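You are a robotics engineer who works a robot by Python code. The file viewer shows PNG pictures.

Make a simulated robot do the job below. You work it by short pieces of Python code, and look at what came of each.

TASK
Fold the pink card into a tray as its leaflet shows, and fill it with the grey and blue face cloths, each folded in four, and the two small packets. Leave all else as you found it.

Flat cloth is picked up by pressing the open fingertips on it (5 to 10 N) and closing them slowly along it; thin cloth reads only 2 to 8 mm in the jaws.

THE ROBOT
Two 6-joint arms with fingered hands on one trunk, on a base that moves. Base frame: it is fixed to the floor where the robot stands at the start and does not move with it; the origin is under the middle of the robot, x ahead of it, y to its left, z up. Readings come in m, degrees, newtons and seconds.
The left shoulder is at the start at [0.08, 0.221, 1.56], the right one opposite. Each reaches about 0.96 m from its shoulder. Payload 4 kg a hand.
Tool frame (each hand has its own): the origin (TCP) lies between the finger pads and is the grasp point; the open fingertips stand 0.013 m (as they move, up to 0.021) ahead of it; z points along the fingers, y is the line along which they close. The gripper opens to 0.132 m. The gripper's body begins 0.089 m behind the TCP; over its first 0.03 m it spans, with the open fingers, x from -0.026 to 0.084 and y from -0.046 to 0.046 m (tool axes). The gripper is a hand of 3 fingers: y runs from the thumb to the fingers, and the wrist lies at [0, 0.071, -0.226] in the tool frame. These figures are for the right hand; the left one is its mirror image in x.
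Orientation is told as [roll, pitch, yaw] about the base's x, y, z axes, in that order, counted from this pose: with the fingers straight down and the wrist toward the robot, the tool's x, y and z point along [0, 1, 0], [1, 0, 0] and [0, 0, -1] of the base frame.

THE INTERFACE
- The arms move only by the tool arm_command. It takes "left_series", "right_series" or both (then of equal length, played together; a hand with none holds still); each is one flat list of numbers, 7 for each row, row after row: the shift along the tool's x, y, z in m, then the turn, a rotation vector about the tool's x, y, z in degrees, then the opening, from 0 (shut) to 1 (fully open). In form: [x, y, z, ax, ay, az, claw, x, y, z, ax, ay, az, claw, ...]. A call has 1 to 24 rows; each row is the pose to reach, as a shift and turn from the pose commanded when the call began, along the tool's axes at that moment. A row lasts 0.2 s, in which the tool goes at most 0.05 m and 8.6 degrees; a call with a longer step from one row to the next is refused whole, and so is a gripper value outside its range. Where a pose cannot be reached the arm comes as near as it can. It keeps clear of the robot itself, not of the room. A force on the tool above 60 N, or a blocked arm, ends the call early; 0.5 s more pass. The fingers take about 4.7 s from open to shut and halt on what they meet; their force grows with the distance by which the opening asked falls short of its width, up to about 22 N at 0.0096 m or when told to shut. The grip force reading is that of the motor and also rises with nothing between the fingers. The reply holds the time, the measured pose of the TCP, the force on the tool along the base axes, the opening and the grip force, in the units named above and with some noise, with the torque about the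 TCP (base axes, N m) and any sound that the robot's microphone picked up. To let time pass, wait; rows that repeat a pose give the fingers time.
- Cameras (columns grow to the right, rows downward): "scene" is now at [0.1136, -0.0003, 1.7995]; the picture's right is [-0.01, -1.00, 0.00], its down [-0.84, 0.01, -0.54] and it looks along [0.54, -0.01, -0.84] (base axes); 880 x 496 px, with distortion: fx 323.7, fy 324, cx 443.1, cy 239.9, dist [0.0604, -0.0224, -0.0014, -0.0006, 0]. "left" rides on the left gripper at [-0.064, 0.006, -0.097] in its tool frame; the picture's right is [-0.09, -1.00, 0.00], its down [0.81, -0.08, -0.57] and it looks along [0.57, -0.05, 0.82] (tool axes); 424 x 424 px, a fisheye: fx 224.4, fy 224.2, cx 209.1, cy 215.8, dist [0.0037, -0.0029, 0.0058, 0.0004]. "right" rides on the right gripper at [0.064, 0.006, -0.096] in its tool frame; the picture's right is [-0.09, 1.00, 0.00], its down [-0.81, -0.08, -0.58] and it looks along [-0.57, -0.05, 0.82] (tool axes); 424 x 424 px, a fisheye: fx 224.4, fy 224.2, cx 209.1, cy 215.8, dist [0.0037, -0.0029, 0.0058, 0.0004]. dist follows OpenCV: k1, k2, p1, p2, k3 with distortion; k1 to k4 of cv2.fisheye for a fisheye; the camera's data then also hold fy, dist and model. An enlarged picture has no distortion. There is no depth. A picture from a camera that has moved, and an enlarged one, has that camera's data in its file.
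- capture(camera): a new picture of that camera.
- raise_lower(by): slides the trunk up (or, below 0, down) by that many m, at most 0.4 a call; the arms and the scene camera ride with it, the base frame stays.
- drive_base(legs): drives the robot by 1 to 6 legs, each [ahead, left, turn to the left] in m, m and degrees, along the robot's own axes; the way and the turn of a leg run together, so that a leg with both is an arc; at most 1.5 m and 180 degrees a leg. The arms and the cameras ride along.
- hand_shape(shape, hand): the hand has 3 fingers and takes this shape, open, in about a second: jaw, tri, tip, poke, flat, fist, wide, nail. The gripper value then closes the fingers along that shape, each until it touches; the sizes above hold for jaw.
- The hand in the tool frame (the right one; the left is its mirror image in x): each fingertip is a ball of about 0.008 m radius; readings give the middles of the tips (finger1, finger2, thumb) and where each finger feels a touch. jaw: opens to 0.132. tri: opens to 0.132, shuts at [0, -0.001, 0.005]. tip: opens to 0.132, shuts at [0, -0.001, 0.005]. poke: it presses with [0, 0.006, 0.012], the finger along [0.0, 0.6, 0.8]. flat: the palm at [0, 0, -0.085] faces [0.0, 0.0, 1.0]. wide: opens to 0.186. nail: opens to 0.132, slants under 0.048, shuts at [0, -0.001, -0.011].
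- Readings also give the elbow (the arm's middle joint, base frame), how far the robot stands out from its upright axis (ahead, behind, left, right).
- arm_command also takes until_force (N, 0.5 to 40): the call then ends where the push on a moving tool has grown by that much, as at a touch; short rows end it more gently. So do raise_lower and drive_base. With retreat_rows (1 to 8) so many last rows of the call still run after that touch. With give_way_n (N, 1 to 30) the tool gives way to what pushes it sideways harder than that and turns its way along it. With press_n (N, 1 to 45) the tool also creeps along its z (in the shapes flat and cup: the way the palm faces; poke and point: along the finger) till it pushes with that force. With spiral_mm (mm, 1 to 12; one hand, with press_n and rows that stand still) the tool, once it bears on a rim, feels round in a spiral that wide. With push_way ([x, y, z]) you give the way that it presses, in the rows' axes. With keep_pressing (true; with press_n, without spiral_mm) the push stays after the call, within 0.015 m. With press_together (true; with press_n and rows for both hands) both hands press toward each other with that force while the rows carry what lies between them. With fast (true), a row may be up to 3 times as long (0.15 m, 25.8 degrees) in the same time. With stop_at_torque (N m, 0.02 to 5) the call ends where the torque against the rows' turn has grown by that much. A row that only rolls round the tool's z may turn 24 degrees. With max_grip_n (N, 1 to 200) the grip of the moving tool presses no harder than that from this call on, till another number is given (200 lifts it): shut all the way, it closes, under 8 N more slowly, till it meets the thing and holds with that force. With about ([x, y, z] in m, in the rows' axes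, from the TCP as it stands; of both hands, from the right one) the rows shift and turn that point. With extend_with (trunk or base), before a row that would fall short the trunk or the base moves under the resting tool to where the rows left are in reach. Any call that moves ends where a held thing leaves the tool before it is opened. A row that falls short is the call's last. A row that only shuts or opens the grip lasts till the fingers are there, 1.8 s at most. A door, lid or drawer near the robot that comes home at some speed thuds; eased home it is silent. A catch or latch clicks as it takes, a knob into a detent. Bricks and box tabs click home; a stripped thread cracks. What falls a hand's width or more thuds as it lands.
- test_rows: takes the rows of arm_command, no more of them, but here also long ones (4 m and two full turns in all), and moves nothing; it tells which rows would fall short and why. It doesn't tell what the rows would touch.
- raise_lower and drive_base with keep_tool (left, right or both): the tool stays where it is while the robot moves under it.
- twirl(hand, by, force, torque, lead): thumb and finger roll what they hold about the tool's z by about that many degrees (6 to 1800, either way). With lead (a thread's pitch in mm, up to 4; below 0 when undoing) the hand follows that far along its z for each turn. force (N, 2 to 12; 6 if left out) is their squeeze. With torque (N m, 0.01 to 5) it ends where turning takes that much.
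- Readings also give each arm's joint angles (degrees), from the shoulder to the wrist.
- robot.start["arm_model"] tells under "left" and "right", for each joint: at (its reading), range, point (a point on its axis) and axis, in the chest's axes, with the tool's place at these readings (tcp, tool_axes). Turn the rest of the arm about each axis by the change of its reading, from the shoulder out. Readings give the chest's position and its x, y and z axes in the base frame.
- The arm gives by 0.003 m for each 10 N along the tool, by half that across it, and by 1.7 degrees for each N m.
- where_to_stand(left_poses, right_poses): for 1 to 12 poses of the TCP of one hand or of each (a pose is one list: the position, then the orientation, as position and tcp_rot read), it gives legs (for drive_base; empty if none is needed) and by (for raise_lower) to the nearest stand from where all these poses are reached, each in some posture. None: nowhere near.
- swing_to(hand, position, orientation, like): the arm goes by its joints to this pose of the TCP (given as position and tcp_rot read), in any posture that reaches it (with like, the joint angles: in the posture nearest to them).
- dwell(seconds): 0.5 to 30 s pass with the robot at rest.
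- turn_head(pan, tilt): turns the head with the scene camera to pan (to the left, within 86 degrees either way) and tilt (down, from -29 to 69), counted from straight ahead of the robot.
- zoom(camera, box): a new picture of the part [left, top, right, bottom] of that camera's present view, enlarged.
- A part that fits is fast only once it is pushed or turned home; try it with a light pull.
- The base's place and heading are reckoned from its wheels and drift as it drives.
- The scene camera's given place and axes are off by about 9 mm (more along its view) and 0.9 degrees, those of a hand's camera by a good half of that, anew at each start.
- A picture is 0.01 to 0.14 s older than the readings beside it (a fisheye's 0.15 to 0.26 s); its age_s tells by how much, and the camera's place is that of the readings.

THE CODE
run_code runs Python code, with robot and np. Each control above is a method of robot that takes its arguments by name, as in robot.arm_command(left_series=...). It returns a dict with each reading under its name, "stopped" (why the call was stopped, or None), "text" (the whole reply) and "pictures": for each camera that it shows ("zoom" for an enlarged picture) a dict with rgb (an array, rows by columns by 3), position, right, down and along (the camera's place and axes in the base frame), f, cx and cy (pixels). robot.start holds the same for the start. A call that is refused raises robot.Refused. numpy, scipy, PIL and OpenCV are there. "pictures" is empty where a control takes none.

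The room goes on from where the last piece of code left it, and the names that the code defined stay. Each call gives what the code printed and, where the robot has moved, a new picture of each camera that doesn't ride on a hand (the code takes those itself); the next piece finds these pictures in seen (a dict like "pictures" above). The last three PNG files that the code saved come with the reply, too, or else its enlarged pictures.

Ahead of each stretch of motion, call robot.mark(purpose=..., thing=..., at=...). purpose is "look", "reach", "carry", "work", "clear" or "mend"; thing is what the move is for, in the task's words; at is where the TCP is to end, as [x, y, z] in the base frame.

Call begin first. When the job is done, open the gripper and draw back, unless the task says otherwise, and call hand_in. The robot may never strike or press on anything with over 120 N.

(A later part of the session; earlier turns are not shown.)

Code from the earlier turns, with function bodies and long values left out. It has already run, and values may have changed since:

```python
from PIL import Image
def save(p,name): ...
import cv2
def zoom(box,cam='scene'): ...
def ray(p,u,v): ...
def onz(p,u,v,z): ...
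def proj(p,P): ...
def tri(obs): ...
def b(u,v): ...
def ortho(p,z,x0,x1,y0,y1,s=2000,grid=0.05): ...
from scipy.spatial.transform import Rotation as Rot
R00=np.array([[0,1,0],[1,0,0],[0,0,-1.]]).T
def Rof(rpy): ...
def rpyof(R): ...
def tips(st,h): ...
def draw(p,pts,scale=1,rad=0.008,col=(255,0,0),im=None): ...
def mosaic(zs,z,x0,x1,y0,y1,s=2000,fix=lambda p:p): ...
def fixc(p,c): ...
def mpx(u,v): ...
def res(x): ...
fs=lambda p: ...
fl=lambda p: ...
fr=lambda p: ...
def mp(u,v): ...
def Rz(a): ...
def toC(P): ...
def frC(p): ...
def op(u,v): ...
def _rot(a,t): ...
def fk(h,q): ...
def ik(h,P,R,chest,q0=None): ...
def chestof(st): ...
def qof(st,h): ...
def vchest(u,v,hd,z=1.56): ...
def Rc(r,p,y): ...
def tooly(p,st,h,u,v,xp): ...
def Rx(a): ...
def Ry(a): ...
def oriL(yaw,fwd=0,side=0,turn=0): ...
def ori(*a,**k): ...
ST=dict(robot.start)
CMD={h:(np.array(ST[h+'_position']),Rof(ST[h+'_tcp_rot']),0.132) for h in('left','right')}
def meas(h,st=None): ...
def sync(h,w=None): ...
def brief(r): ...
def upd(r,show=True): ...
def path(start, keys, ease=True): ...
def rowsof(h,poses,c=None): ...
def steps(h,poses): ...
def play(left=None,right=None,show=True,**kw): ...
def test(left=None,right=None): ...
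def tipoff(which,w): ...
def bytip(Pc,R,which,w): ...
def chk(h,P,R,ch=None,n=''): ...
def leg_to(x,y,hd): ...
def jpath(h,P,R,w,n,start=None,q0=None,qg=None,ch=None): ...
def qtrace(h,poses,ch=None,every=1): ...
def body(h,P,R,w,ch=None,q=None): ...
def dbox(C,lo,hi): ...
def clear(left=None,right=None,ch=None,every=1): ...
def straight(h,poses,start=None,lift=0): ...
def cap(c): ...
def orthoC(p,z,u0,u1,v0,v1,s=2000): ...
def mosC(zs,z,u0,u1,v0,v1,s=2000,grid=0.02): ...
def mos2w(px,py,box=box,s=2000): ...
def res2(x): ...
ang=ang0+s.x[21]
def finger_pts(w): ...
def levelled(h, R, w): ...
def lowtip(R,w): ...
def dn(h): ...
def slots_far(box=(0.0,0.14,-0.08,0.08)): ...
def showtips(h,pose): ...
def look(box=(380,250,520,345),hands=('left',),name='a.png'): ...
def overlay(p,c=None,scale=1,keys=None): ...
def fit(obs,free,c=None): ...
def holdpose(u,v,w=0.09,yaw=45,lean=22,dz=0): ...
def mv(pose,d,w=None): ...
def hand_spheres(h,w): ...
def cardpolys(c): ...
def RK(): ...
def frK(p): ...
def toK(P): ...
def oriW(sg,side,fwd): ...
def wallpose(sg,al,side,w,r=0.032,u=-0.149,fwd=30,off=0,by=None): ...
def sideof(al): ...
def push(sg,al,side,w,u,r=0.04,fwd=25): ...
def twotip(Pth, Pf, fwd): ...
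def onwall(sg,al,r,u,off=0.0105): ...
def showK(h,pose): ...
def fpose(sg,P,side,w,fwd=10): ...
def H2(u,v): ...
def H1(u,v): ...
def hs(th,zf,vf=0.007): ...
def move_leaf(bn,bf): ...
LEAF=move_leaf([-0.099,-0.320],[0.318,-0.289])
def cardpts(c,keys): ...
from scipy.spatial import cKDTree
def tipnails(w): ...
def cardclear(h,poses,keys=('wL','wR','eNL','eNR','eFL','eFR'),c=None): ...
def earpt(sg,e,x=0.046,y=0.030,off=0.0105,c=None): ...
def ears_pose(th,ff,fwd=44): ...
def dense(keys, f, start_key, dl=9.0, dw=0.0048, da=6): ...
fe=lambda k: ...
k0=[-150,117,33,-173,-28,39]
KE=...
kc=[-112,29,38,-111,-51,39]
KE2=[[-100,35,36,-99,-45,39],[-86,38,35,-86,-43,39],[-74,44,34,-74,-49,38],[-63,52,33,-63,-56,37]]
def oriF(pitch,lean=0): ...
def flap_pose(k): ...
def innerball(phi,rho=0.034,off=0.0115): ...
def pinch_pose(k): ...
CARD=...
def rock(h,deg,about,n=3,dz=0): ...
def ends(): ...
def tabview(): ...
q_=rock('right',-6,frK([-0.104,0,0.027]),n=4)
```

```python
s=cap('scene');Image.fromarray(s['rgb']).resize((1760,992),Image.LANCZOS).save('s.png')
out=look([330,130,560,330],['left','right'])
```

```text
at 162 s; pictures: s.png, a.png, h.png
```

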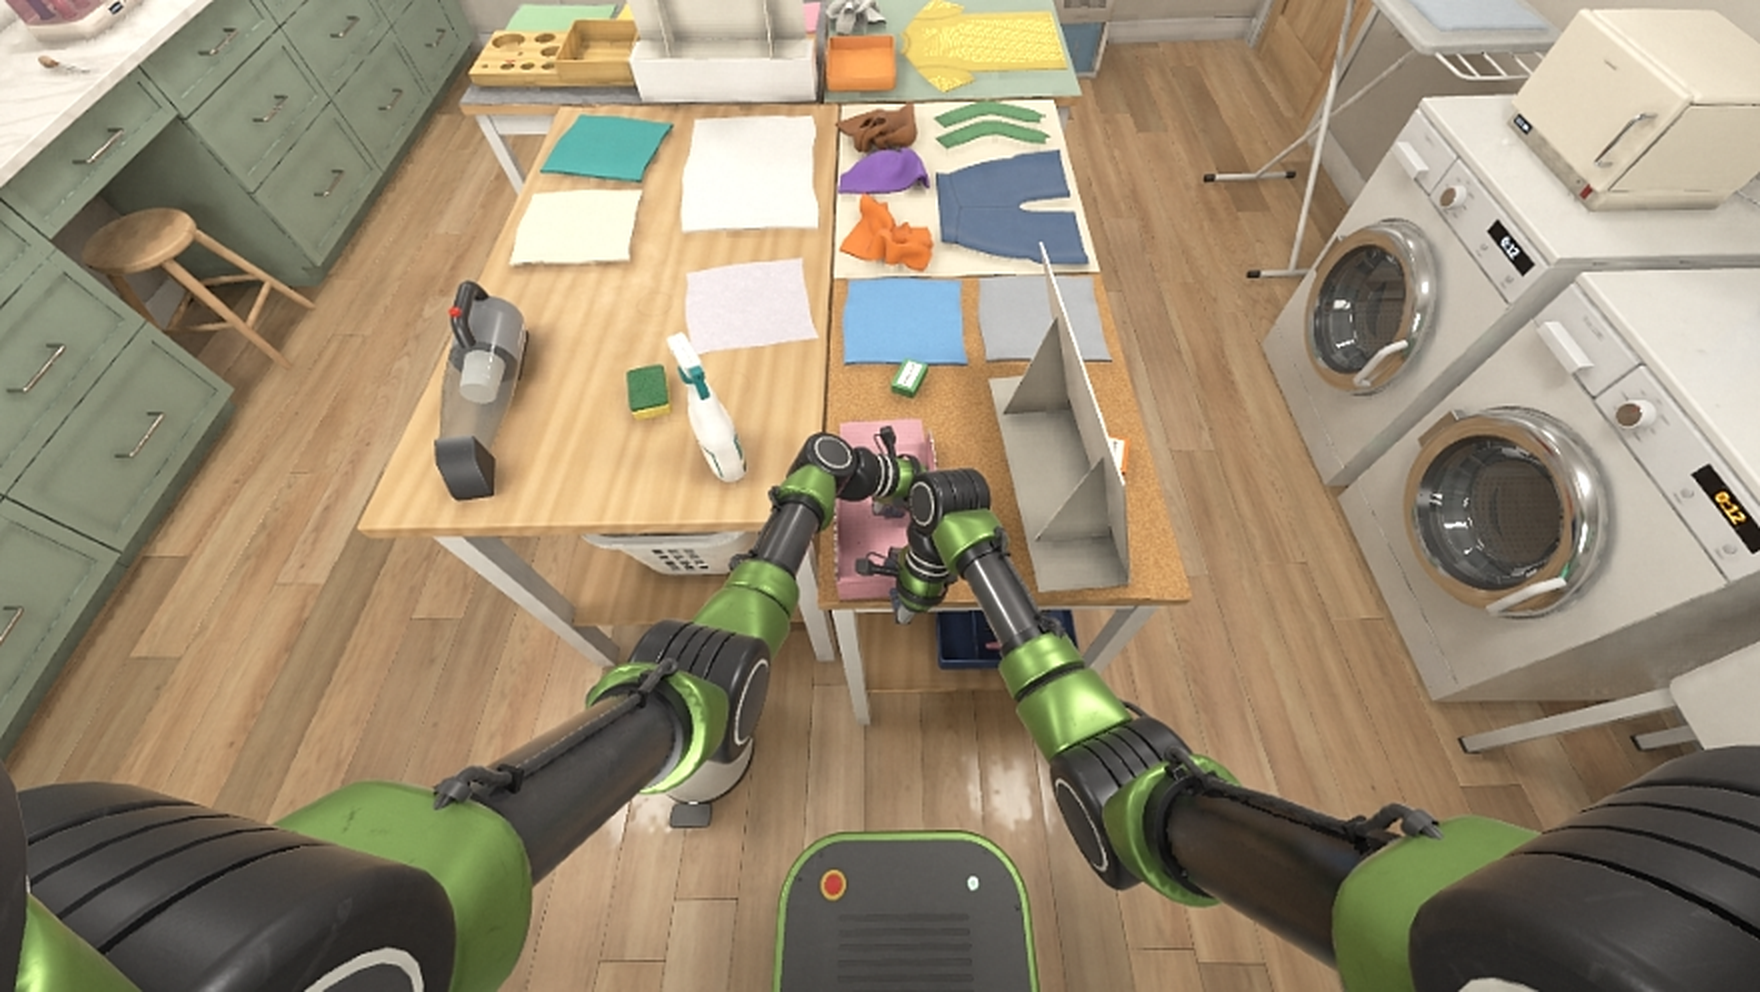

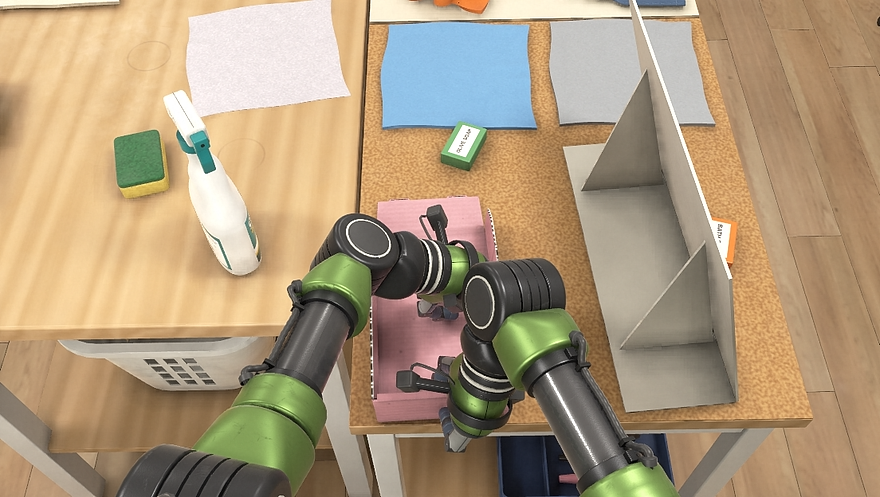

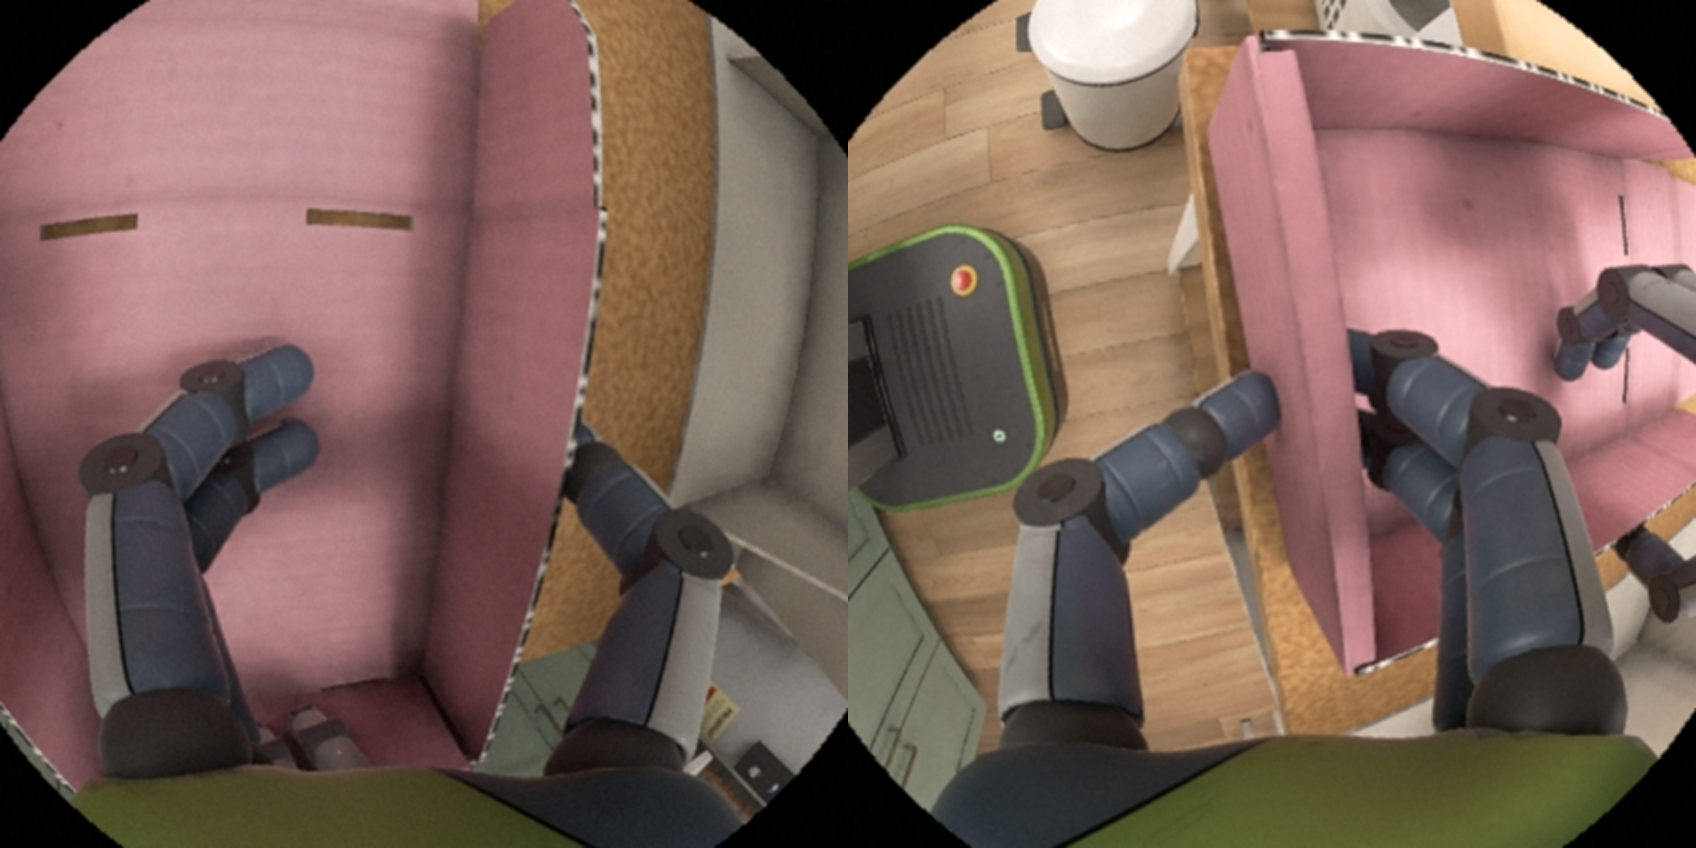

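```python
CARD.update(eNL=90,eNR=90,oN=90,sN=90,iN=90,wL=87,wR=87)
sync('left',0.0715);sync('right',0.0)
showK('left',CMD['left']);showK('right',CMD['right'])
HOLDL=CMD['left']
L0=CMD['left']
Rpark=Rz(ang)@Rx(-22)@Ry(-10)@Rz(90)@R00
Lk=[(*mv(L0,[0,-0.008,0.022])[:2],0.076,2),(*mv(L0,[0,-0.012,0.07])[:2],0.076,3),(*mv(L0,[-0.01,0.04,0.125])[:2],0.076,3),(frC([-0.07,0.20,0.17]),L0[1],0.076,6)]
Lp=path(L0,Lk)
R0=CMD['right']
Rp=[R0]*(len(Lp)-3)+path(R0,[(*mv(R0,[0,0,0.025]),3)])
cardclear('left',Lp);clear(Lp,Rp,every=2)
def turn_path(start,c0,c1,mid,n=24,z1=None):
    P0,R0_,w0=start;cen0=frC([c0['u'],c0['v'],0]);out=[]
    sp=np.ones(n);sp[0]=sp[-1]=0.55;t=np.cumsum(sp)/sp.sum()
    for s_ in t:
        Q=Rz((c1[2]-c0['yaw'])*s_)
        cu=(1-s_)**2*np.array([c0['u'],c0['v']])+2*s_*(1-s_)*np.array(mid)+s_**2*np.array(c1[:2])
        out.append((frC([*cu,0])+Q@(P0-cen0),Q@R0_,w0))
    return out
Tp=turn_path(Rp[-1],CARD,(-0.008,0.025,180),(-0.05,0.02))
qtrace('right',Tp,every=2)
clear([Lp[-1]],Tp,every=2)
```

```text
[array([ 40., -96.,  36.]), array([ 30., -13.,   5.]), array([ 53., -11.,  10.])] 0.0715
[array([-112.,   -2.,   20.]), array([-95.,   8.,  26.]), array([-95., -15.,  20.])] 0.0
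left card clearance [5, 12, 17, 28, 44, 60, 79, 76, 68, 69, 80, 101, 112, 116]
i | L leaf table spray ikerr q5 | R leaf table spray ikerr q5 | hands
[[   0  144    5  108    0  -57  130   14  258    0 -105   37]
 [   2  144   31  114    0  -59  130   14  258    0 -105   38]
 [   4  151   66  116    0  -63  130   14  258    0 -105   19]
 [   6  187  111  105    0  -70  130   14  258    0 -105   17]
 [   8  233  130   95    0  -77  130   14  258    0 -105   50]
 [  10  288  139   87    0  -84  130   14  258    0 -105   67]
 [  12  356  157   74    0  -93  129   31  258    0 -108   83]
 [  13  378  161   84    0  -96  129   39  258    0 -109   87]]
0 [-115.   19.   51.] [ -20.   12.   79.   21. -111.   15.] 0.0 wr [-100.  -43.  279.]
2 [-113.  -10.   51.] [ -17.   13.   77.   14. -116.   -5.] 1.1 wr [-83. -66. 278.]
3 [-108.  -23.   51.] [ -15.   14.   75.    9. -116.  -15.] 5.8 wr [-75. -76. 275.]
4 [-103.  -36.   51.] [ -14.   16.   73.    4. -116.  -25.] 7.1 wr [-62. -84. 274.]
5 [-95. -47.  51.] [ -13.   18.   70.   -0. -116.  -35.] 4.8 wr [-47. -88. 276.]
6 [-86. -57.  51.] [ -13.   21.   66.   -5. -116.  -44.] 0.0 wr [-31. -90. 279.]
8 [-63. -71.  51.] [ -12.   27.   57.  -12. -110.  -61.] 0.0 wr [ -2. -88. 279.]
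10 [-37. -78.  51.] [ -12.   34.   46.  -18. -102.  -74.] 0.0 wr [ 27. -79. 279.]
12 [ -9. -77.  51.] [-14.  44.  28. -23. -89. -84.] 0.0 wr [ 53. -61. 279.]
13 [  5. -74.  51.] [-14.  51.  12. -25. -79. -87.] 3.3 wr [ 59. -51. 280.]
14 [ 19. -69.  51.] [-15.  52.  12. -27. -75. -92.] 10.6 wr [ 59. -41. 285.]
15 [ 32. -62.  51.] [-16.  52.  12. -29. -71. -97.] 17.3 wr [ 59. -31. 288.]
16 [ 45. -54.  51.] [ -17.   52.   12.  -30.  -67. -102.] 23.6 wr [ 57. -19. 291.]
17 [ 56. -44.  51.] [ -18.   53.   12.  -32.  -64. -107.] 29.2 wr [ 55.  -7. 293.]
18 [ 66. -33.  51.] [ -19.   53.   12.  -32.  -60. -112.] 34.1 wr [ 52.   5. 295.]
19 [ 76. -20.  51.] [ -21.   53.   12.  -33.  -56. -118.] 38.4 wr [ 48.  17. 296.]
20 [83. -7. 51.] [ -22.   53.   12.  -33.  -52. -123.] 41.8 wr [ 44.  29. 297.]
21 [90.  7. 51.] [ -23.   53.   12.  -33.  -49. -129.] 44.5 wr [ 39.  41. 298.]
22 [94. 21. 51.] [ -24.   53.   12.  -32.  -45. -135.] 46.4 wr [ 34.  53. 298.]
23 [96. 29. 51.] [ -25.   53.   12.  -32.  -43. -139.] 47.0 wr [ 31.  59. 297.]
i | L leaf table spray ikerr q5 | R leaf table spray ikerr q5 | hands
[[   0  378  161   84    0  -96  122   39  264    0 -111   97]
 [   2  378  161   84    0  -96   98   39  282    1 -116  132]
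 [   4  378  161   84    0  -96   80   39  295    7 -116  162]
 [   6  378  161   84    0  -96   67   39  296    0 -116  182]
 [   8  378  161   84    0  -96   63   39  288    0 -110  191]
 [  10  378  161   84    0  -96   67   39  273    0 -102  197]
 [  12  378  161   84    0  -96   76   39  254    0  -89  193]
 [  14  378  161   84    0  -96  110   39  229   11  -75  185]
 [  16  378  161   84    0  -96  132   39  200   24  -67  174]
 [  18  378  161   84    0  -96  147   39  169   34  -60  157]
 [  20  378  161   84    0  -96  166   39  137   42  -52  136]
 [  22  378  161   84    0  -96  182   39  107   46  -45  114]
 [  23  378  161   84    0  -96  186   39  100   47  -43  109]]
at 162 s; pictures: none, as the robot has not moved
```

```python
Lk=[(*mv(L0,[0,-0.008,0.022])[:2],0.076,2),(*mv(L0,[0,-0.008,0.07])[:2],0.076,3),(*mv(L0,[0,0.05,0.135])[:2],0.076,3),(frC([-0.05,0.27,0.27]),Rz(ang)@Ry(-12)@Rz(-ang)@L0[1],0.076,8)]
Lp=path(L0,Lk)
Rp=[R0]*(len(Lp)-3)+path(R0,[(*mv(R0,[0,0,0.025]),3)])
def turn_path(start,c0,c1,mid,n=24,rise=0.15,tilt=9):
    P0,R0_,w0=start;cen0=frC([c0['u'],c0['v'],0]);out=[]
    sp=np.ones(n);sp[0]=sp[-1]=0.6;t=np.cumsum(sp)/sp.sum()
    for s_ in t:
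        Q=Rz((c1[2]-c0['yaw'])*s_)
        cu=(1-s_)**2*np.array([c0['u'],c0['v']])+2*s_*(1-s_)*np.array(mid)+s_**2*np.array(c1[:2])
        x=np.clip((s_-0.25)/0.7,0,1);z=rise*(3*x*x-2*x**3)
        tl=tilt*np.sin(np.pi*np.clip(s_/0.55,0,1))
        out.append((frC([*cu,z])+Q@(P0-cen0),Rz(ang)@Ry(-tl)@Rz(-ang)@Q@R0_,w0))
    return out
Tp=turn_path(Rp[-1],CARD,(-0.010,0.022,180),(-0.05,0.02))
qtrace('right',Tp,every=2)
clear(Lp,Rp,every=3);clear([Lp[-1]],Tp,every=2)
# tray points against spray bottle, leaflet and the left hand
def tray_pts(pose,ref,c):
    X=cardpts(c,('wL','wR','eFL','eFR','oF','iF','oN'));return pose[0]+(X-ref[0])@ref[1]@pose[1].T
BL=body('left',*Lp[-1])[0];o=[]
for p in Tp:
    X=tray_pts(p,R0,CARD);C=toC(X)
    o.append([np.hypot(C[:,0]-0.121,C[:,1]-0.301).min()*1000,cKDTree(LEAF).query(C)[0].min()*1000,(cKDTree(X).query(BL[:,:3])[0]-BL[:,3]).min()*1000,C[:,2].min()*1000])
print(np.round(o).astype(int).T)
print(steps('left',Lp),[round(x,3) for x in (max(np.linalg.norm(a[0]-b[0]) for a,b in zip(Tp,Tp[1:])),max(np.degrees(Rot.from_matrix(a[1].T@b[1]).magnitude()) for a,b in zip(Tp,Tp[1:])))])
test(Lp+[Lp[-1]]*len(Tp),Rp+Tp)
```

```text
0 [-115.   19.   51.] [ -20.   11.   80.   21. -110.   14.] 0.0 wr [-105.  -43.  279.]
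2 [-112.  -11.   51.] [ -18.   10.   82.   12. -113.   -5.] 0.0 wr [-104.  -67.  280.]
4 [-102.  -36.   51.] [ -15.   11.   81.    2. -113.  -25.] 0.0 wr [-91. -82. 282.]
6 [-85. -57.  52.] [ -14.   15.   76.   -6. -111.  -43.] 0.0 wr [-67. -90. 285.]
8 [-63. -72.  63.] [ -13.   20.   70.  -14. -109.  -60.] 0.0 wr [-33. -89. 296.]
10 [-37. -79.  82.] [ -13.   28.   62.  -20. -107.  -76.] 0.0 wr [  8. -79. 314.]
12 [-10. -78. 108.] [ -13.   37.   50.  -24. -103.  -90.] 0.0 wr [ 51. -62. 336.]
14 [ 18. -70. 135.] [ -15.   43.   43.  -26.  -97. -103.] 0.0 wr [ 73. -38. 363.]
16 [ 43. -56. 162.] [ -17.   49.   37.  -28.  -91. -114.] 0.0 wr [ 88. -10. 389.]
18 [ 65. -35. 183.] [ -20.   54.   30.  -29.  -83. -125.] 0.0 wr [ 96.  21. 411.]
20 [ 81. -10. 197.] [ -22.   59.   22.  -28.  -75. -135.] 0.0 wr [ 97.  52. 425.]
22 [ 92.  18. 201.] [ -24.   65.   12.  -27.  -64. -144.] 1.2 wr [ 89.  80. 429.]
23 [ 94.  26. 201.] [ -25.   65.   12.  -27.  -63. -148.] 1.6 wr [ 86.  88. 429.]
i | L leaf table spray ikerr q5 | R leaf table spray ikerr q5 | hands
[[   0  143    5  109    0  -57  130   14  258    0 -105   37]
 [   3  149   47  113    0  -61  130   14  258    0 -105   33]
 [   6  196  112   96    0  -71  130   14  258    0 -105   27]
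 [   9  256  169   99    0  -82  130   14  258    0 -105   70]
 [  12  344  215   64    0  -93  130   14  258    0 -105  123]
 [  15  439  249   97    0 -104  129   39  258    0 -109  186]]
i | L leaf table spray ikerr q5 | R leaf table spray ikerr q5 | hands
[[   0  439  249   97    0 -104  123   39  265    0 -110  198]
 [   2  439  249   97    0 -104  102   38  286    0 -113  228]
 [   4  439  249   97    0 -104   85   38  299    0 -113  242]
 [   6  439  249   97    0 -104   75   39  306    0 -111  248]
 [   8  439  249   97    0 -104   69   50  297    0 -109  248]
 [  10  439  249   97    0 -104   74   70  280    0 -107  245]
 [  12  439  249   97    0 -104   80   96  261    0 -103  242]
 [  14  439  249   97    0 -104   88  123  245    0  -97  234]
 [  16  439  249   97    0 -104  100  150  228    0  -91  224]
 [  18  439  249   97    0 -104  116  172  211    0  -83  211]
 [  20  439  249   97    0 -104  141  186  190    0  -75  196]
 [  22  439  249   97    0 -104  170  189  151    1  -64  176]
 [  23  439  249   97    0 -104  180  189  140    2  -63  169]]
[[165 144 124  97  78  73  82  87  86  80  82  99 124 151 171 192 209 222 229 231 228 220 207 199]
 [148 140 128 116 107 101 100 103 112 121 127 131 132 130 124 121 123 130 132 133 138 145 155 161]
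 [216 213 207 199 193 191 190 188 185 184 181 178 164 142 122 105  93  89  91  96 103 111 118 122]
 [ 25  24  22  20  18  17  16  20  27  37  50  65  81  96 109 123 136 147 158 166 172 175 175 175]]
(np.float64(0.04127233512643414), np.float64(1.5894039735099375)) [np.float64(0.02), np.float64(7.947)]
left [0.041 1.589]
right [0.02  7.947]
every row is in reach
left fingertips at the last pose, as now bent (base frame): [[0.731, 0.695, 1.092], [0.709, 0.697, 1.083], [0.703, 0.627, 1.112]]
right fingertips at the last pose, as now bent (base frame): [[0.787, 0.387, 1.038], [0.791, 0.41, 1.031], [0.809, 0.394, 1.034]]
at 162 s; pictures: scene
```

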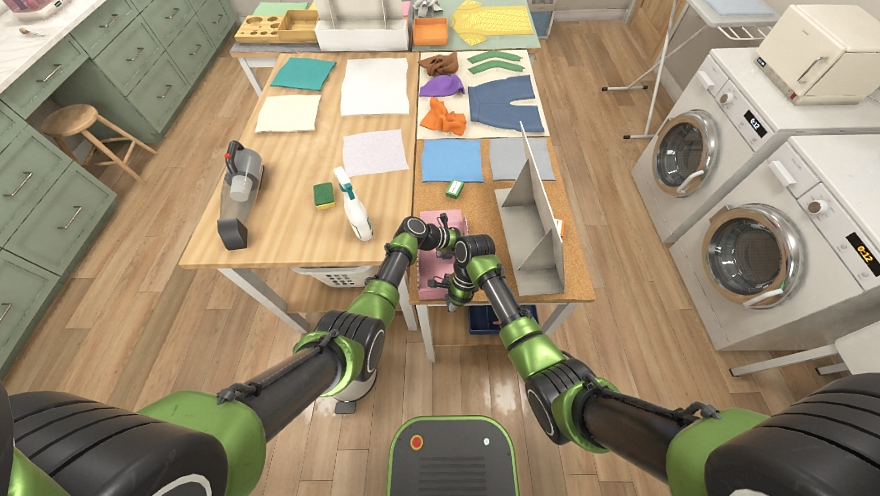

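```python
Lk=[(*mv(L0,[0,-0.008,0.022])[:2],0.076,2),(*mv(L0,[0,-0.008,0.07])[:2],0.076,3),(*mv(L0,[0,0.05,0.135])[:2],0.076,3),(frC([-0.08,0.26,0.27]),Rz(ang)@Ry(-15)@Rz(-ang)@L0[1],0.076,8)]
Lp=path(L0,Lk)
Rp=[R0]*(len(Lp)-4)+path(R0,[(*mv(R0,[0,0,0.028]),4)])
clear(Lp,Rp,every=3)
robot.mark(purpose='clear',thing='pink card',at=[float(x) for x in Lp[-1][0]])
GRIPREF=meas('right');CARDREF=dict(CARD)
r=play(Lp,Rp)
out=look([370,170,520,320],['left','right'])
```

```text
i | L leaf table spray ikerr q5 | R leaf table spray ikerr q5 | hands
[[   0  143    5  109    0  -57  130   14  258    0 -105   37]
 [   3  149   47  113    0  -61  130   14  258    0 -105   33]
 [   6  196  112   96    0  -71  130   14  258    0 -105   27]
 [   9  255  169  101    0  -82  130   14  258    0 -105   67]
 [  12  340  217   79    0  -92  130   19  258    0 -106  111]
 [  15  431  257  127    0 -104  129   42  258    0 -110  166]]
t=166.7 stopped=None
 left C[-81.5 261.9 259.4] w=0.0762 F[-0.6 -0.6  1. ] g=0.0 q=[  25.    1.  117.   69. -103.   82.]
 right C[-114.7   27.1   44.8] w=0.0123 F[-0.2  0.1 -0.7] g=16.0 q=[ -22.   11.   80.   23. -109.   20.]
  | right_touch: [[0.0102, 0.0087, 0.0041], [-0.0122, 0.0085, 0.0031], [0.0, -0.0011, 0.0026]]
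  | left joints allow a turn about the tool's z of: [20.0, -90.0]
  | right joints allow a turn about the tool's z of: [150.0, -190.0]
at 167 s; pictures: scene, a.png, h.png
```

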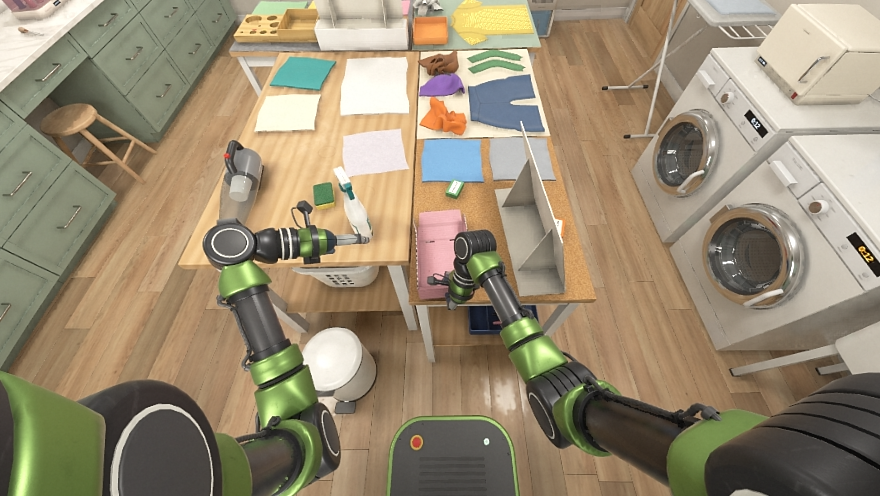

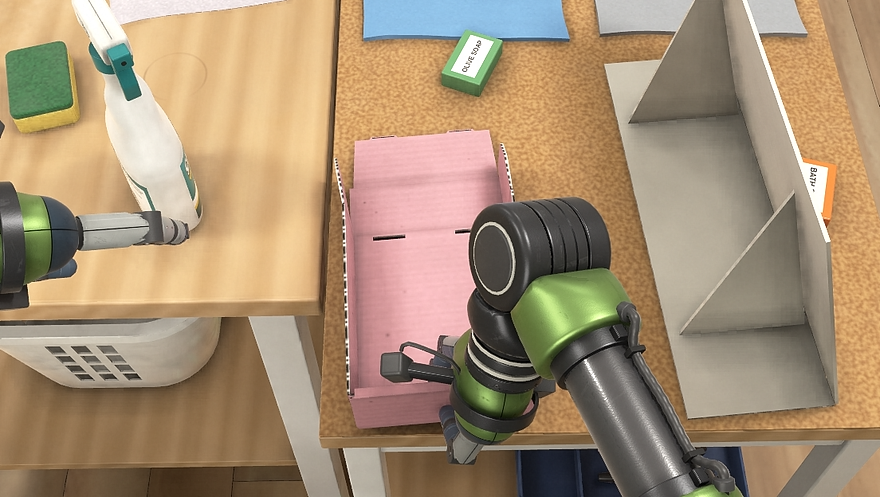

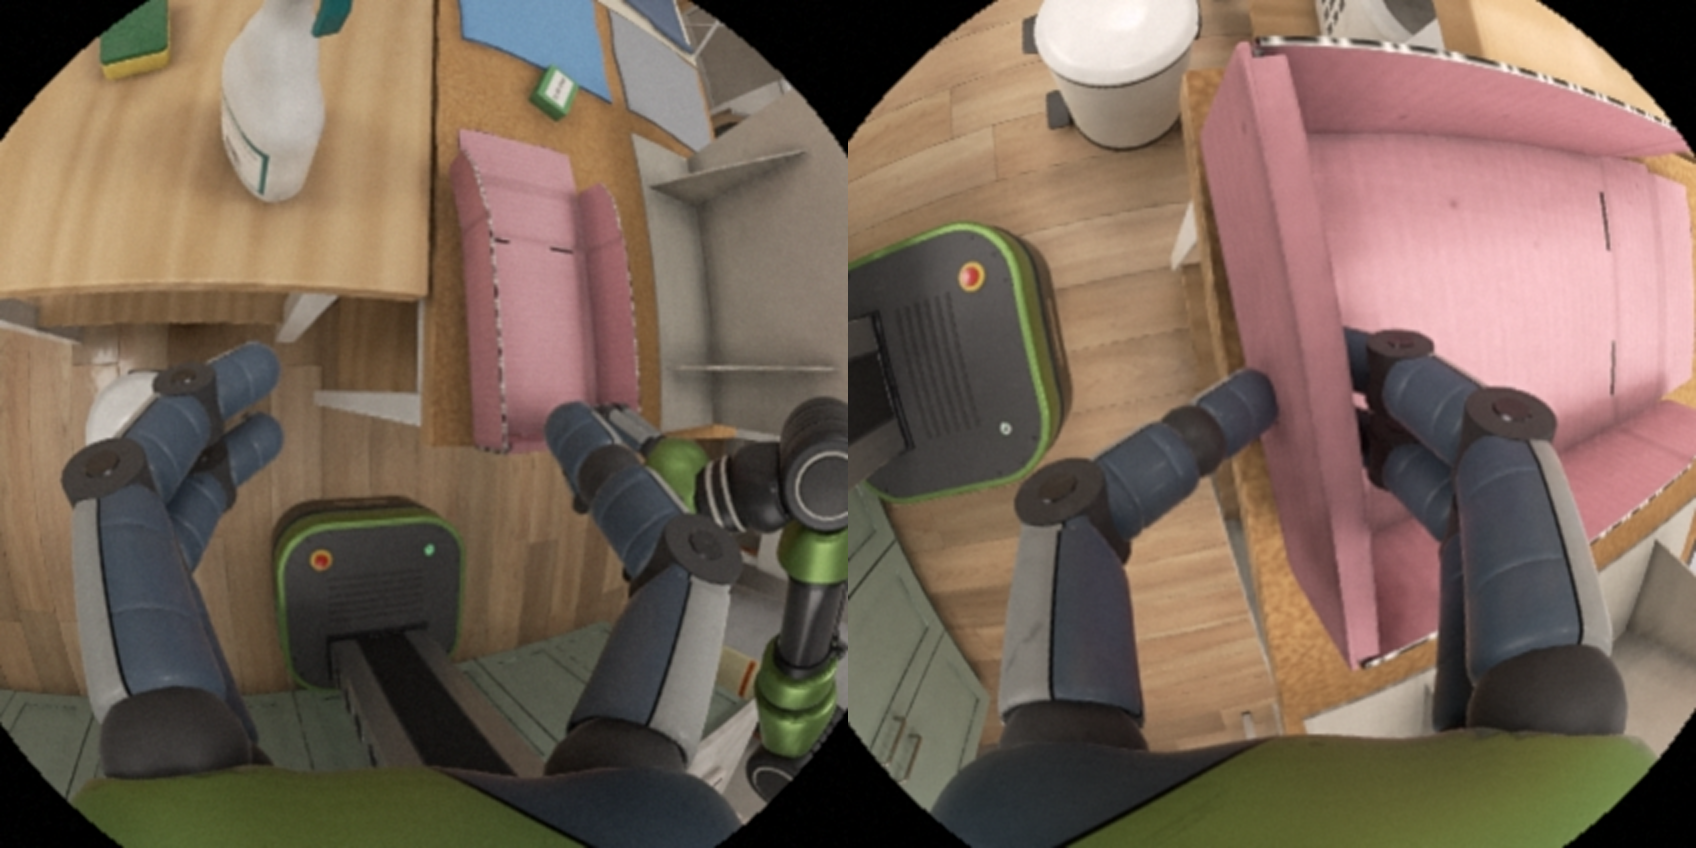

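```python
sync('left',0.076);sync('right',0.0)
zs_,pl,pr=fs(out[0]),fl(out[1]),fr(out[2])
for n,obs in (('FL',[(zs_,389,238),(pr,*H2(1606,221))]),('FR',[(pl,*H1(562,250)),(pr,*H2(1613,367))]),
              ('flapL',[(zs_,355,140),(pl,*H1(462,129))]),('flapR',[(zs_,490,130),(pl,*H1(569,156))]),
              ('botNL',[(zs_,357,428),(pr,*H2(1203,93))])):
    X,e=tri(obs);print(n,(toC(X)*1000).round(1),np.round(np.array(e)*1000,1))
print(ST['right_tcp_rot'],ST['right_fingertips'],ST['chest position'])
```

```text
FL [79.8 83.   9.7] [0.7 0.7]
FR [86.9  3.4 11. ] [1.4 1.4]
flapL [203.9 119.6   6.8] [0.1 0.1]
flapR [216.5 -21.9   5.2] [0.6 0.6]
botNL [-127.2  108.1   44.1] [5.8 5.8]
[15.7, -14.7, -14.0] [[0.0119, 0.013, 0.0054], [-0.0112, 0.0137, 0.005], [0.0, -0.0075, 0.0008]] [0.1213, 0.5328, 1.5103]
at 167 s; pictures: none, as the robot has not moved
```

```python
CARD.update(u=-0.0133,v=0.0346,yaw=5.1)
def turn_path(start,c0,c1,mid,n=24,rise=0.17,tilt=13):
    P0,R0_,w0=start;cen0=frC([c0['u'],c0['v'],0]);out=[]
    sp=np.ones(n);sp[0]=sp[-1]=0.6;t=np.cumsum(sp)/sp.sum()
    for s_ in t:
        Q=Rz((c1[2]-c0['yaw'])*s_)
        cu=(1-s_)**2*np.array([c0['u'],c0['v']])+2*s_*(1-s_)*np.array(mid)+s_**2*np.array(c1[:2])
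        x=np.clip((s_-0.2)/0.75,0,1);z=0.015*min(s_/0.1,1)+(rise-0.015)*(3*x*x-2*x**3)
        tl=tilt*np.sin(np.pi*np.clip(s_/0.55,0,1))
        out.append((frC([*cu,z])+Q@(P0-cen0),Rz(ang)@Ry(-tl)@Rz(-ang)@Q@R0_,w0))
    return out
Tp=turn_path(CMD['right'],CARD,(-0.010,0.022,180),(-0.06,0.012))
qtrace('right',Tp,every=3)
BL=body('left',*CMD['left'])[0];o=[]
c_=dict(CARD);c_['z']=0.012
for p in Tp:
    X=tray_pts(p,CMD['right'],c_);C=toC(X)
    o.append([np.hypot(C[:,0]-0.121,C[:,1]-0.301).min()*1000,cKDTree(LEAF).query(C)[0].min()*1000,(cKDTree(X).query(BL[:,:3])[0]-BL[:,3]).min()*1000,C[:,2].min()*1000])
print(np.round(o).astype(int).T)
clear(None,Tp,every=3)
print('left lowest after trunk', ((toC(BL[:,:3])[:,2]-BL[:,3]).min()-0.19)*1000, (toC(BL[:,:3])[:,0]+BL[:,3]).max()*1000)
test(None,Tp)
```

```text
0 [-116.   18.   49.] [ -21.   10.   81.   20. -110.   15.] 0.0 wr [-108.  -42.  277.]
3 [-112.  -25.   60.] [ -17.    7.   87.    6. -112.  -14.] 0.0 wr [-115.  -74.  291.]
6 [-92. -58.  65.] [ -14.   10.   85.   -7. -111.  -41.] 0.0 wr [-90. -89. 300.]
9 [-59. -77.  90.] [ -13.   20.   76.  -18. -111.  -67.] 0.0 wr [-34. -85. 325.]
12 [-19. -81. 127.] [ -14.   33.   60.  -24. -109.  -91.] 0.0 wr [ 39. -64. 356.]
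15 [ 21. -67. 167.] [ -16.   42.   52.  -28. -101. -110.] 0.0 wr [ 70. -29. 395.]
18 [ 57. -40. 199.] [ -19.   49.   44.  -29.  -91. -127.] 0.0 wr [ 87.  15. 427.]
21 [ 83.  -2. 215.] [ -23.   54.   35.  -27.  -79. -143.] 0.0 wr [ 90.  60. 442.]
23 [ 92.  20. 215.] [ -25.   57.   31.  -25.  -73. -151.] 0.0 wr [ 86.  83. 443.]
[[160 141 118  94  80  80  89  93  91  85  90 109 135 161 180 200 216 227 233 234 230 221 207 199]
 [143 135 124 113 104  99  99 104 112 121 127 130 132 130 124 121 123 128 127 129 134 142 152 159]
 [215 207 197 189 182 178 175 170 166 162 157 152 147 133 110  90  74  66  66  74  84  93 104 109]
 [ 15  21  23  20  18  17  19  25  34  46  60  76  94 108 121 134 146 157 166 174 179 182 182 182]]
i | L leaf table spray ikerr q5 | R leaf table spray ikerr q5 | hands
[[   0  433  247  128    0 -103  125   37  266    0 -110  176]
 [   3  433  247  128    0 -103   95   47  297    0 -112  225]
 [   6  433  247  128    0 -103   79   53  311    0 -111  239]
 [   9  433  247  128    0 -103   76   78  297    0 -111  243]
 [  12  433  247  128    0 -103   72  116  269    0 -109  251]
 [  15  433  247  128    0 -103   88  155  248    0 -101  242]
 [  18  433  247  128    0 -103  114  187  225    0  -91  227]
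 [  21  433  247  128    0 -103  152  203  181    0  -79  207]
 [  23  433  247  128    0 -103  176  203  151    0  -73  193]]
left lowest after trunk 36.585074565507355 -55.47298813561292
right [0.019 8.17 ]
every row is in reach
right fingertips at the last pose, as now bent (base frame): [[0.782, 0.382, 1.061], [0.787, 0.405, 1.055], [0.806, 0.387, 1.056]]
at 167 s; pictures: scene
```

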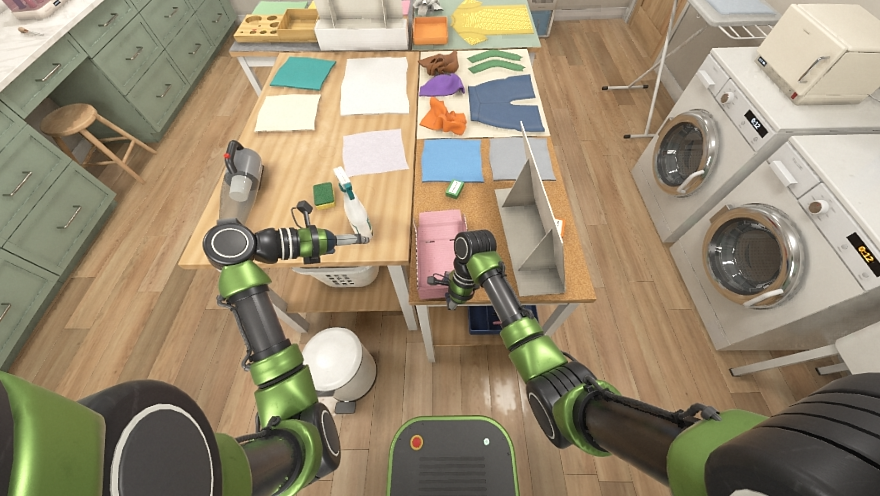

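```python
robot.mark(purpose='carry',thing='pink card',at=[float(x) for x in Tp[-1][0]-[0,0,0.187]])
r=play(None,Tp)
out=look([370,170,520,360],['left','right'])
print(ST['chest position'])
```

```text
t=172.8 stopped=None
 left C[-81.9 262.1 259.5] w=0.0762 F[-0.7 -0.4  0.5] g=0.0 q=[  25.    1.  117.   69. -104.   82.]
 right C[ 91.   20.6 216.1] w=0.0125 F[-1.3  0.2 -0.4] g=15.0 q=[ -25.   54.   38.  -25.  -76. -152.]
  | right_touch: [[0.0112, 0.008, 0.0034], [-0.0118, 0.0097, 0.0033], [-0.0004, -0.0011, 0.0019]]
  | right joints allow a turn about the tool's z of: [20.0, -10.0]
[0.1227, 0.5331, 1.5103]
at 173 s; pictures: scene, a.png, h.png
```

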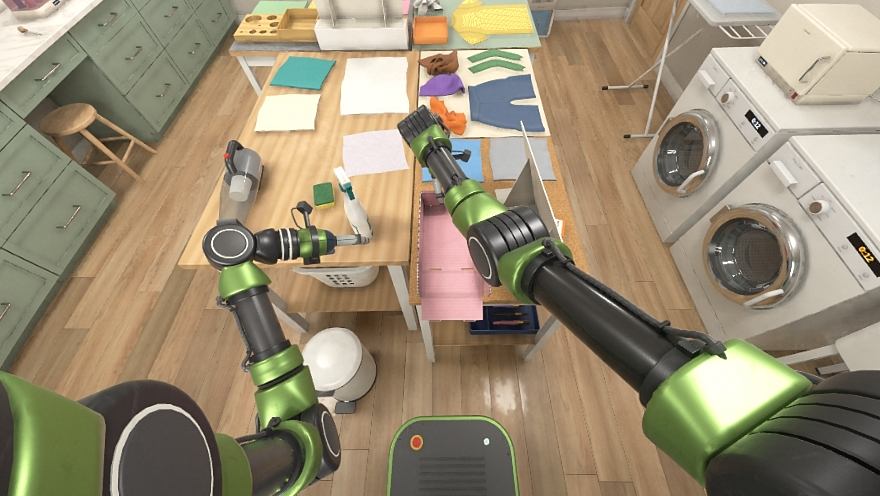

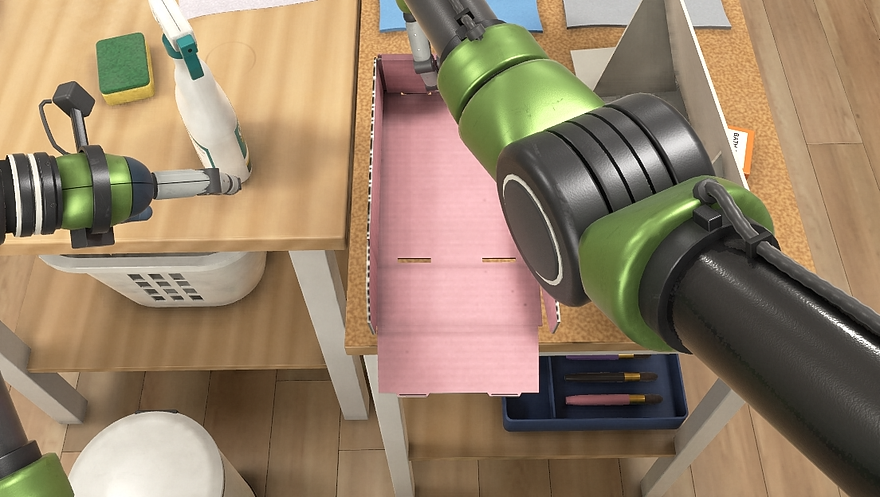

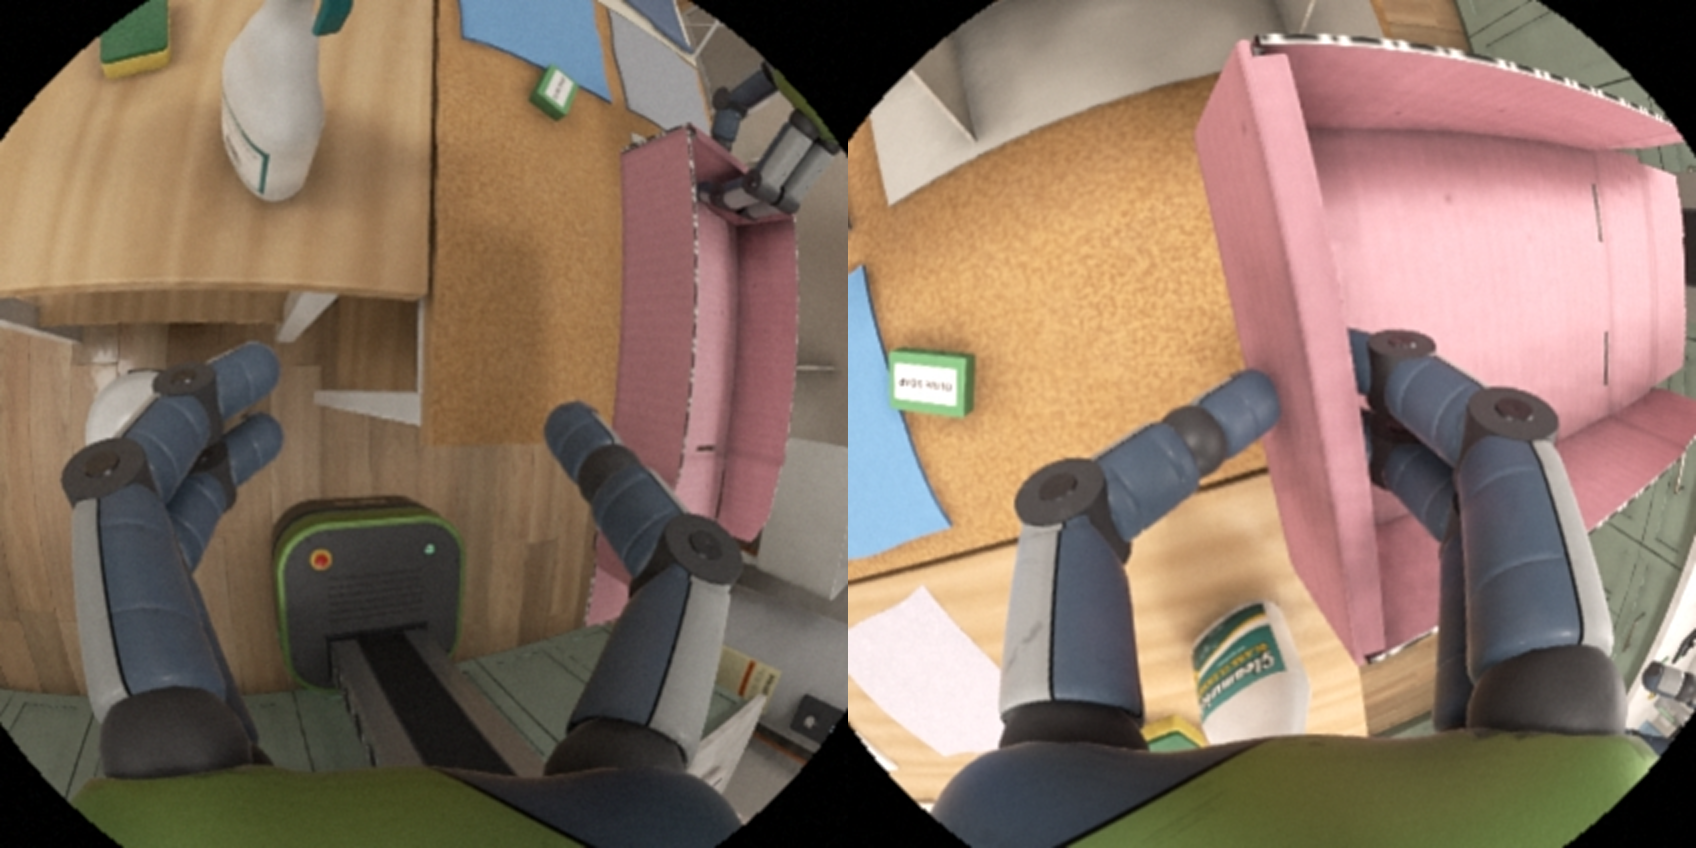

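```python
zs_,pl,pr=fs(out[0]),fl(out[1]),fr(out[2])
for n,obs in (('L',[(zs_,414,260),(pr,*H2(1606,358))]),('R',[(zs_,499,260),(pr,*H2(1597,212)),(pl,*H1(704,449))]),
              ('flapL',[(zs_,379,392),(pr,*H2(1683,374))]),('flapR',[(zs_,539,391),(pr,*H2(1675,178))])):
    X,e=tri(obs);print(n,(toC(X)*1000).round(1),np.round(np.array(e)*1000,1))
BR=body('right',*CMD['right'])[0];C=toC(BR[:,:3]);C[:,2]-=0.185
print((np.linalg.norm(C[:,None]-LEAF[None],axis=2).min(1)-BR[:,3]).min(), toC(ST['right_elbow']))
```

```text
L [-106.7   58.6  174.8] [0.5 0.5]
R [-107.1  -22.1  173. ] [1.  1.1 1. ]
flapL [-232.4   92.5  167.4] [3.9 3.9]
flapR [-233.8  -50.6  164.8] [1.9 1.9]
0.137636246293823 [-0.23082766 -0.06403202  0.4751    ]
at 173 s; pictures: none, as the robot has not moved
```

```python
r=upd(robot.raise_lower(by=-0.186));sync('left',0.076);sync('right',0.0)
print(ST['chest position'])
out=look([370,130,560,380],['right'])
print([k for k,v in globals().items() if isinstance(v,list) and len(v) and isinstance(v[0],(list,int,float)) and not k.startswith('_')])
```

```text
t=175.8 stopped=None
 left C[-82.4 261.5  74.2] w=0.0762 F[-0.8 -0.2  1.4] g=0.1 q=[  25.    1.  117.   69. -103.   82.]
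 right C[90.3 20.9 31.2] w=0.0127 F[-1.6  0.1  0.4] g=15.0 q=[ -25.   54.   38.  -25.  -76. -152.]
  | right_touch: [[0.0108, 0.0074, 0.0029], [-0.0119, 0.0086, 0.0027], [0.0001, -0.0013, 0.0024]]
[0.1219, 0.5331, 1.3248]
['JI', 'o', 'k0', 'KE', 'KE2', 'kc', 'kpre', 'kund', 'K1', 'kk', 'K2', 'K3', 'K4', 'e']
at 176 s; pictures: scene, a.png, h.png
```

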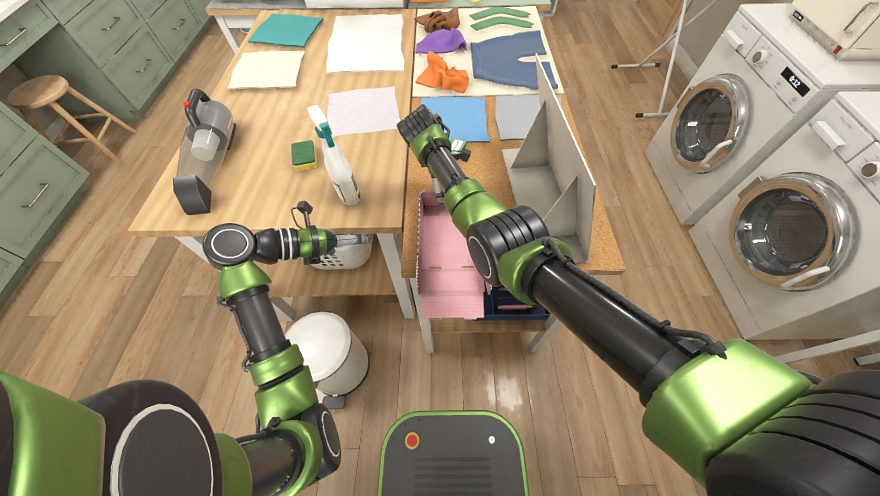

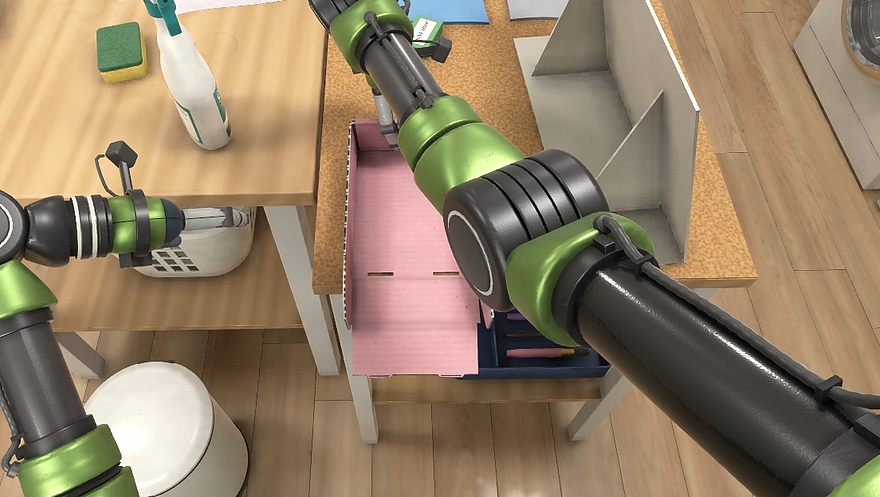

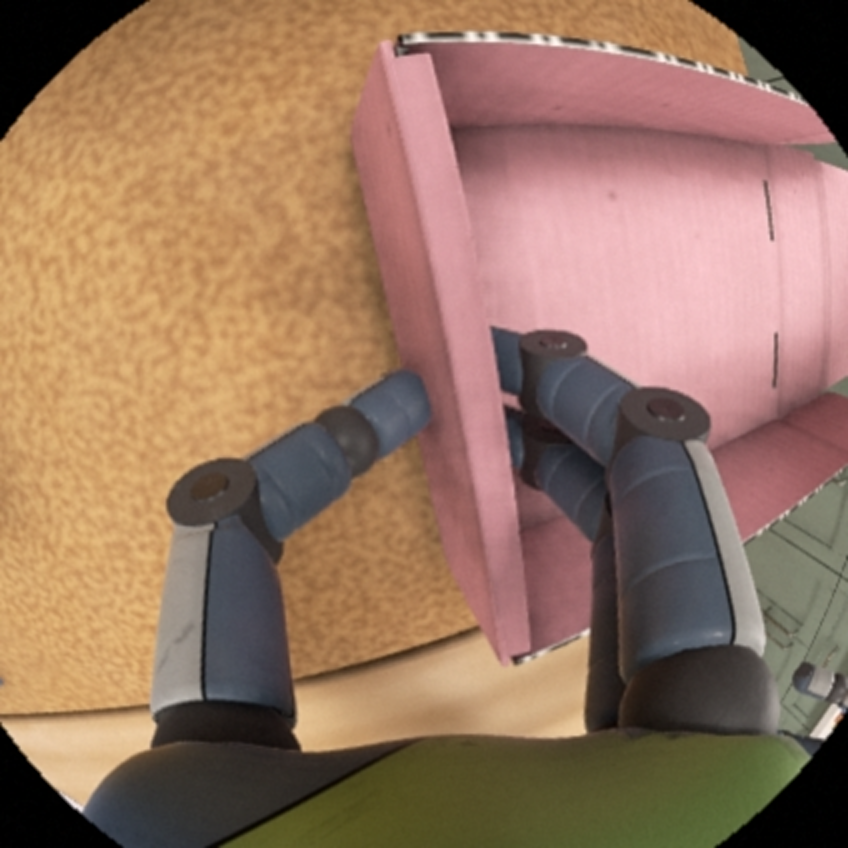

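```python
print(KE,KE2,k0,kc)
robot.mark(purpose='reach',thing='pink card',at=[float(x) for x in frC([-0.16,0.02,0.03])])
r=upd(robot.hand_shape(shape='wide',hand='left'));print(r['left_fingertips'],r['left_gripper_width'])
z1=fs(zoom([405,180,505,330]));pl=fl(cap('left'));pr=fr(cap('right'))
CARD.update(u=-0.011,v=0.019,yaw=0.3,eNL=0,eNR=0,oN=0,sN=0,iN=0,eFL=90,eFR=90,oF=90,sF=90,iF=90,wL=87,wR=87)
Image.fromarray(overlay(z1,scale=2)).save('a.png')
Image.fromarray(np.hstack([overlay(pl,scale=2),overlay(pr,scale=2)])).save('h.png')
```

```text
[[-147, 98, 31, -170, -42, 39], [-147, 82, 31, -164, -53, 39], [-140, 64, 34, -148, -58, 39], [-132, 54, 36, -133, -49, 39], [-110, 43, 38, -110, -37, 39]] [[-100, 35, 36, -99, -45, 39], [-86, 38, 35, -86, -43, 39], [-74, 44, 34, -74, -49, 38], [-63, 52, 33, -63, -56, 37]] [-150, 117, 33, -173, -28, 39] [-112, 29, 38, -111, -51, 39]
t=176.7 stopped=None
 left C[-82.3 261.5  73.7] w=0.1860 F[-0.5 -0.   1.4] g=0.1 q=[  25.    1.  117.   69. -103.   82.]
 right C[90.6 20.9 30.9] w=0.0127 F[-1.4 -0.1  0.6] g=15.6 q=[ -25.   54.   38.  -25.  -76. -152.]
  | right_touch: [[0.011, 0.0079, 0.0031], [-0.0119, 0.0093, 0.0029], [-0.0001, -0.0006, 0.0022]]
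[[-0.0122, 0.1017, -0.0111], [0.0122, 0.1001, -0.0107], [0.0, -0.102, -0.0137]] 0.186
at 177 s; pictures: scene, a.png, h.png
```

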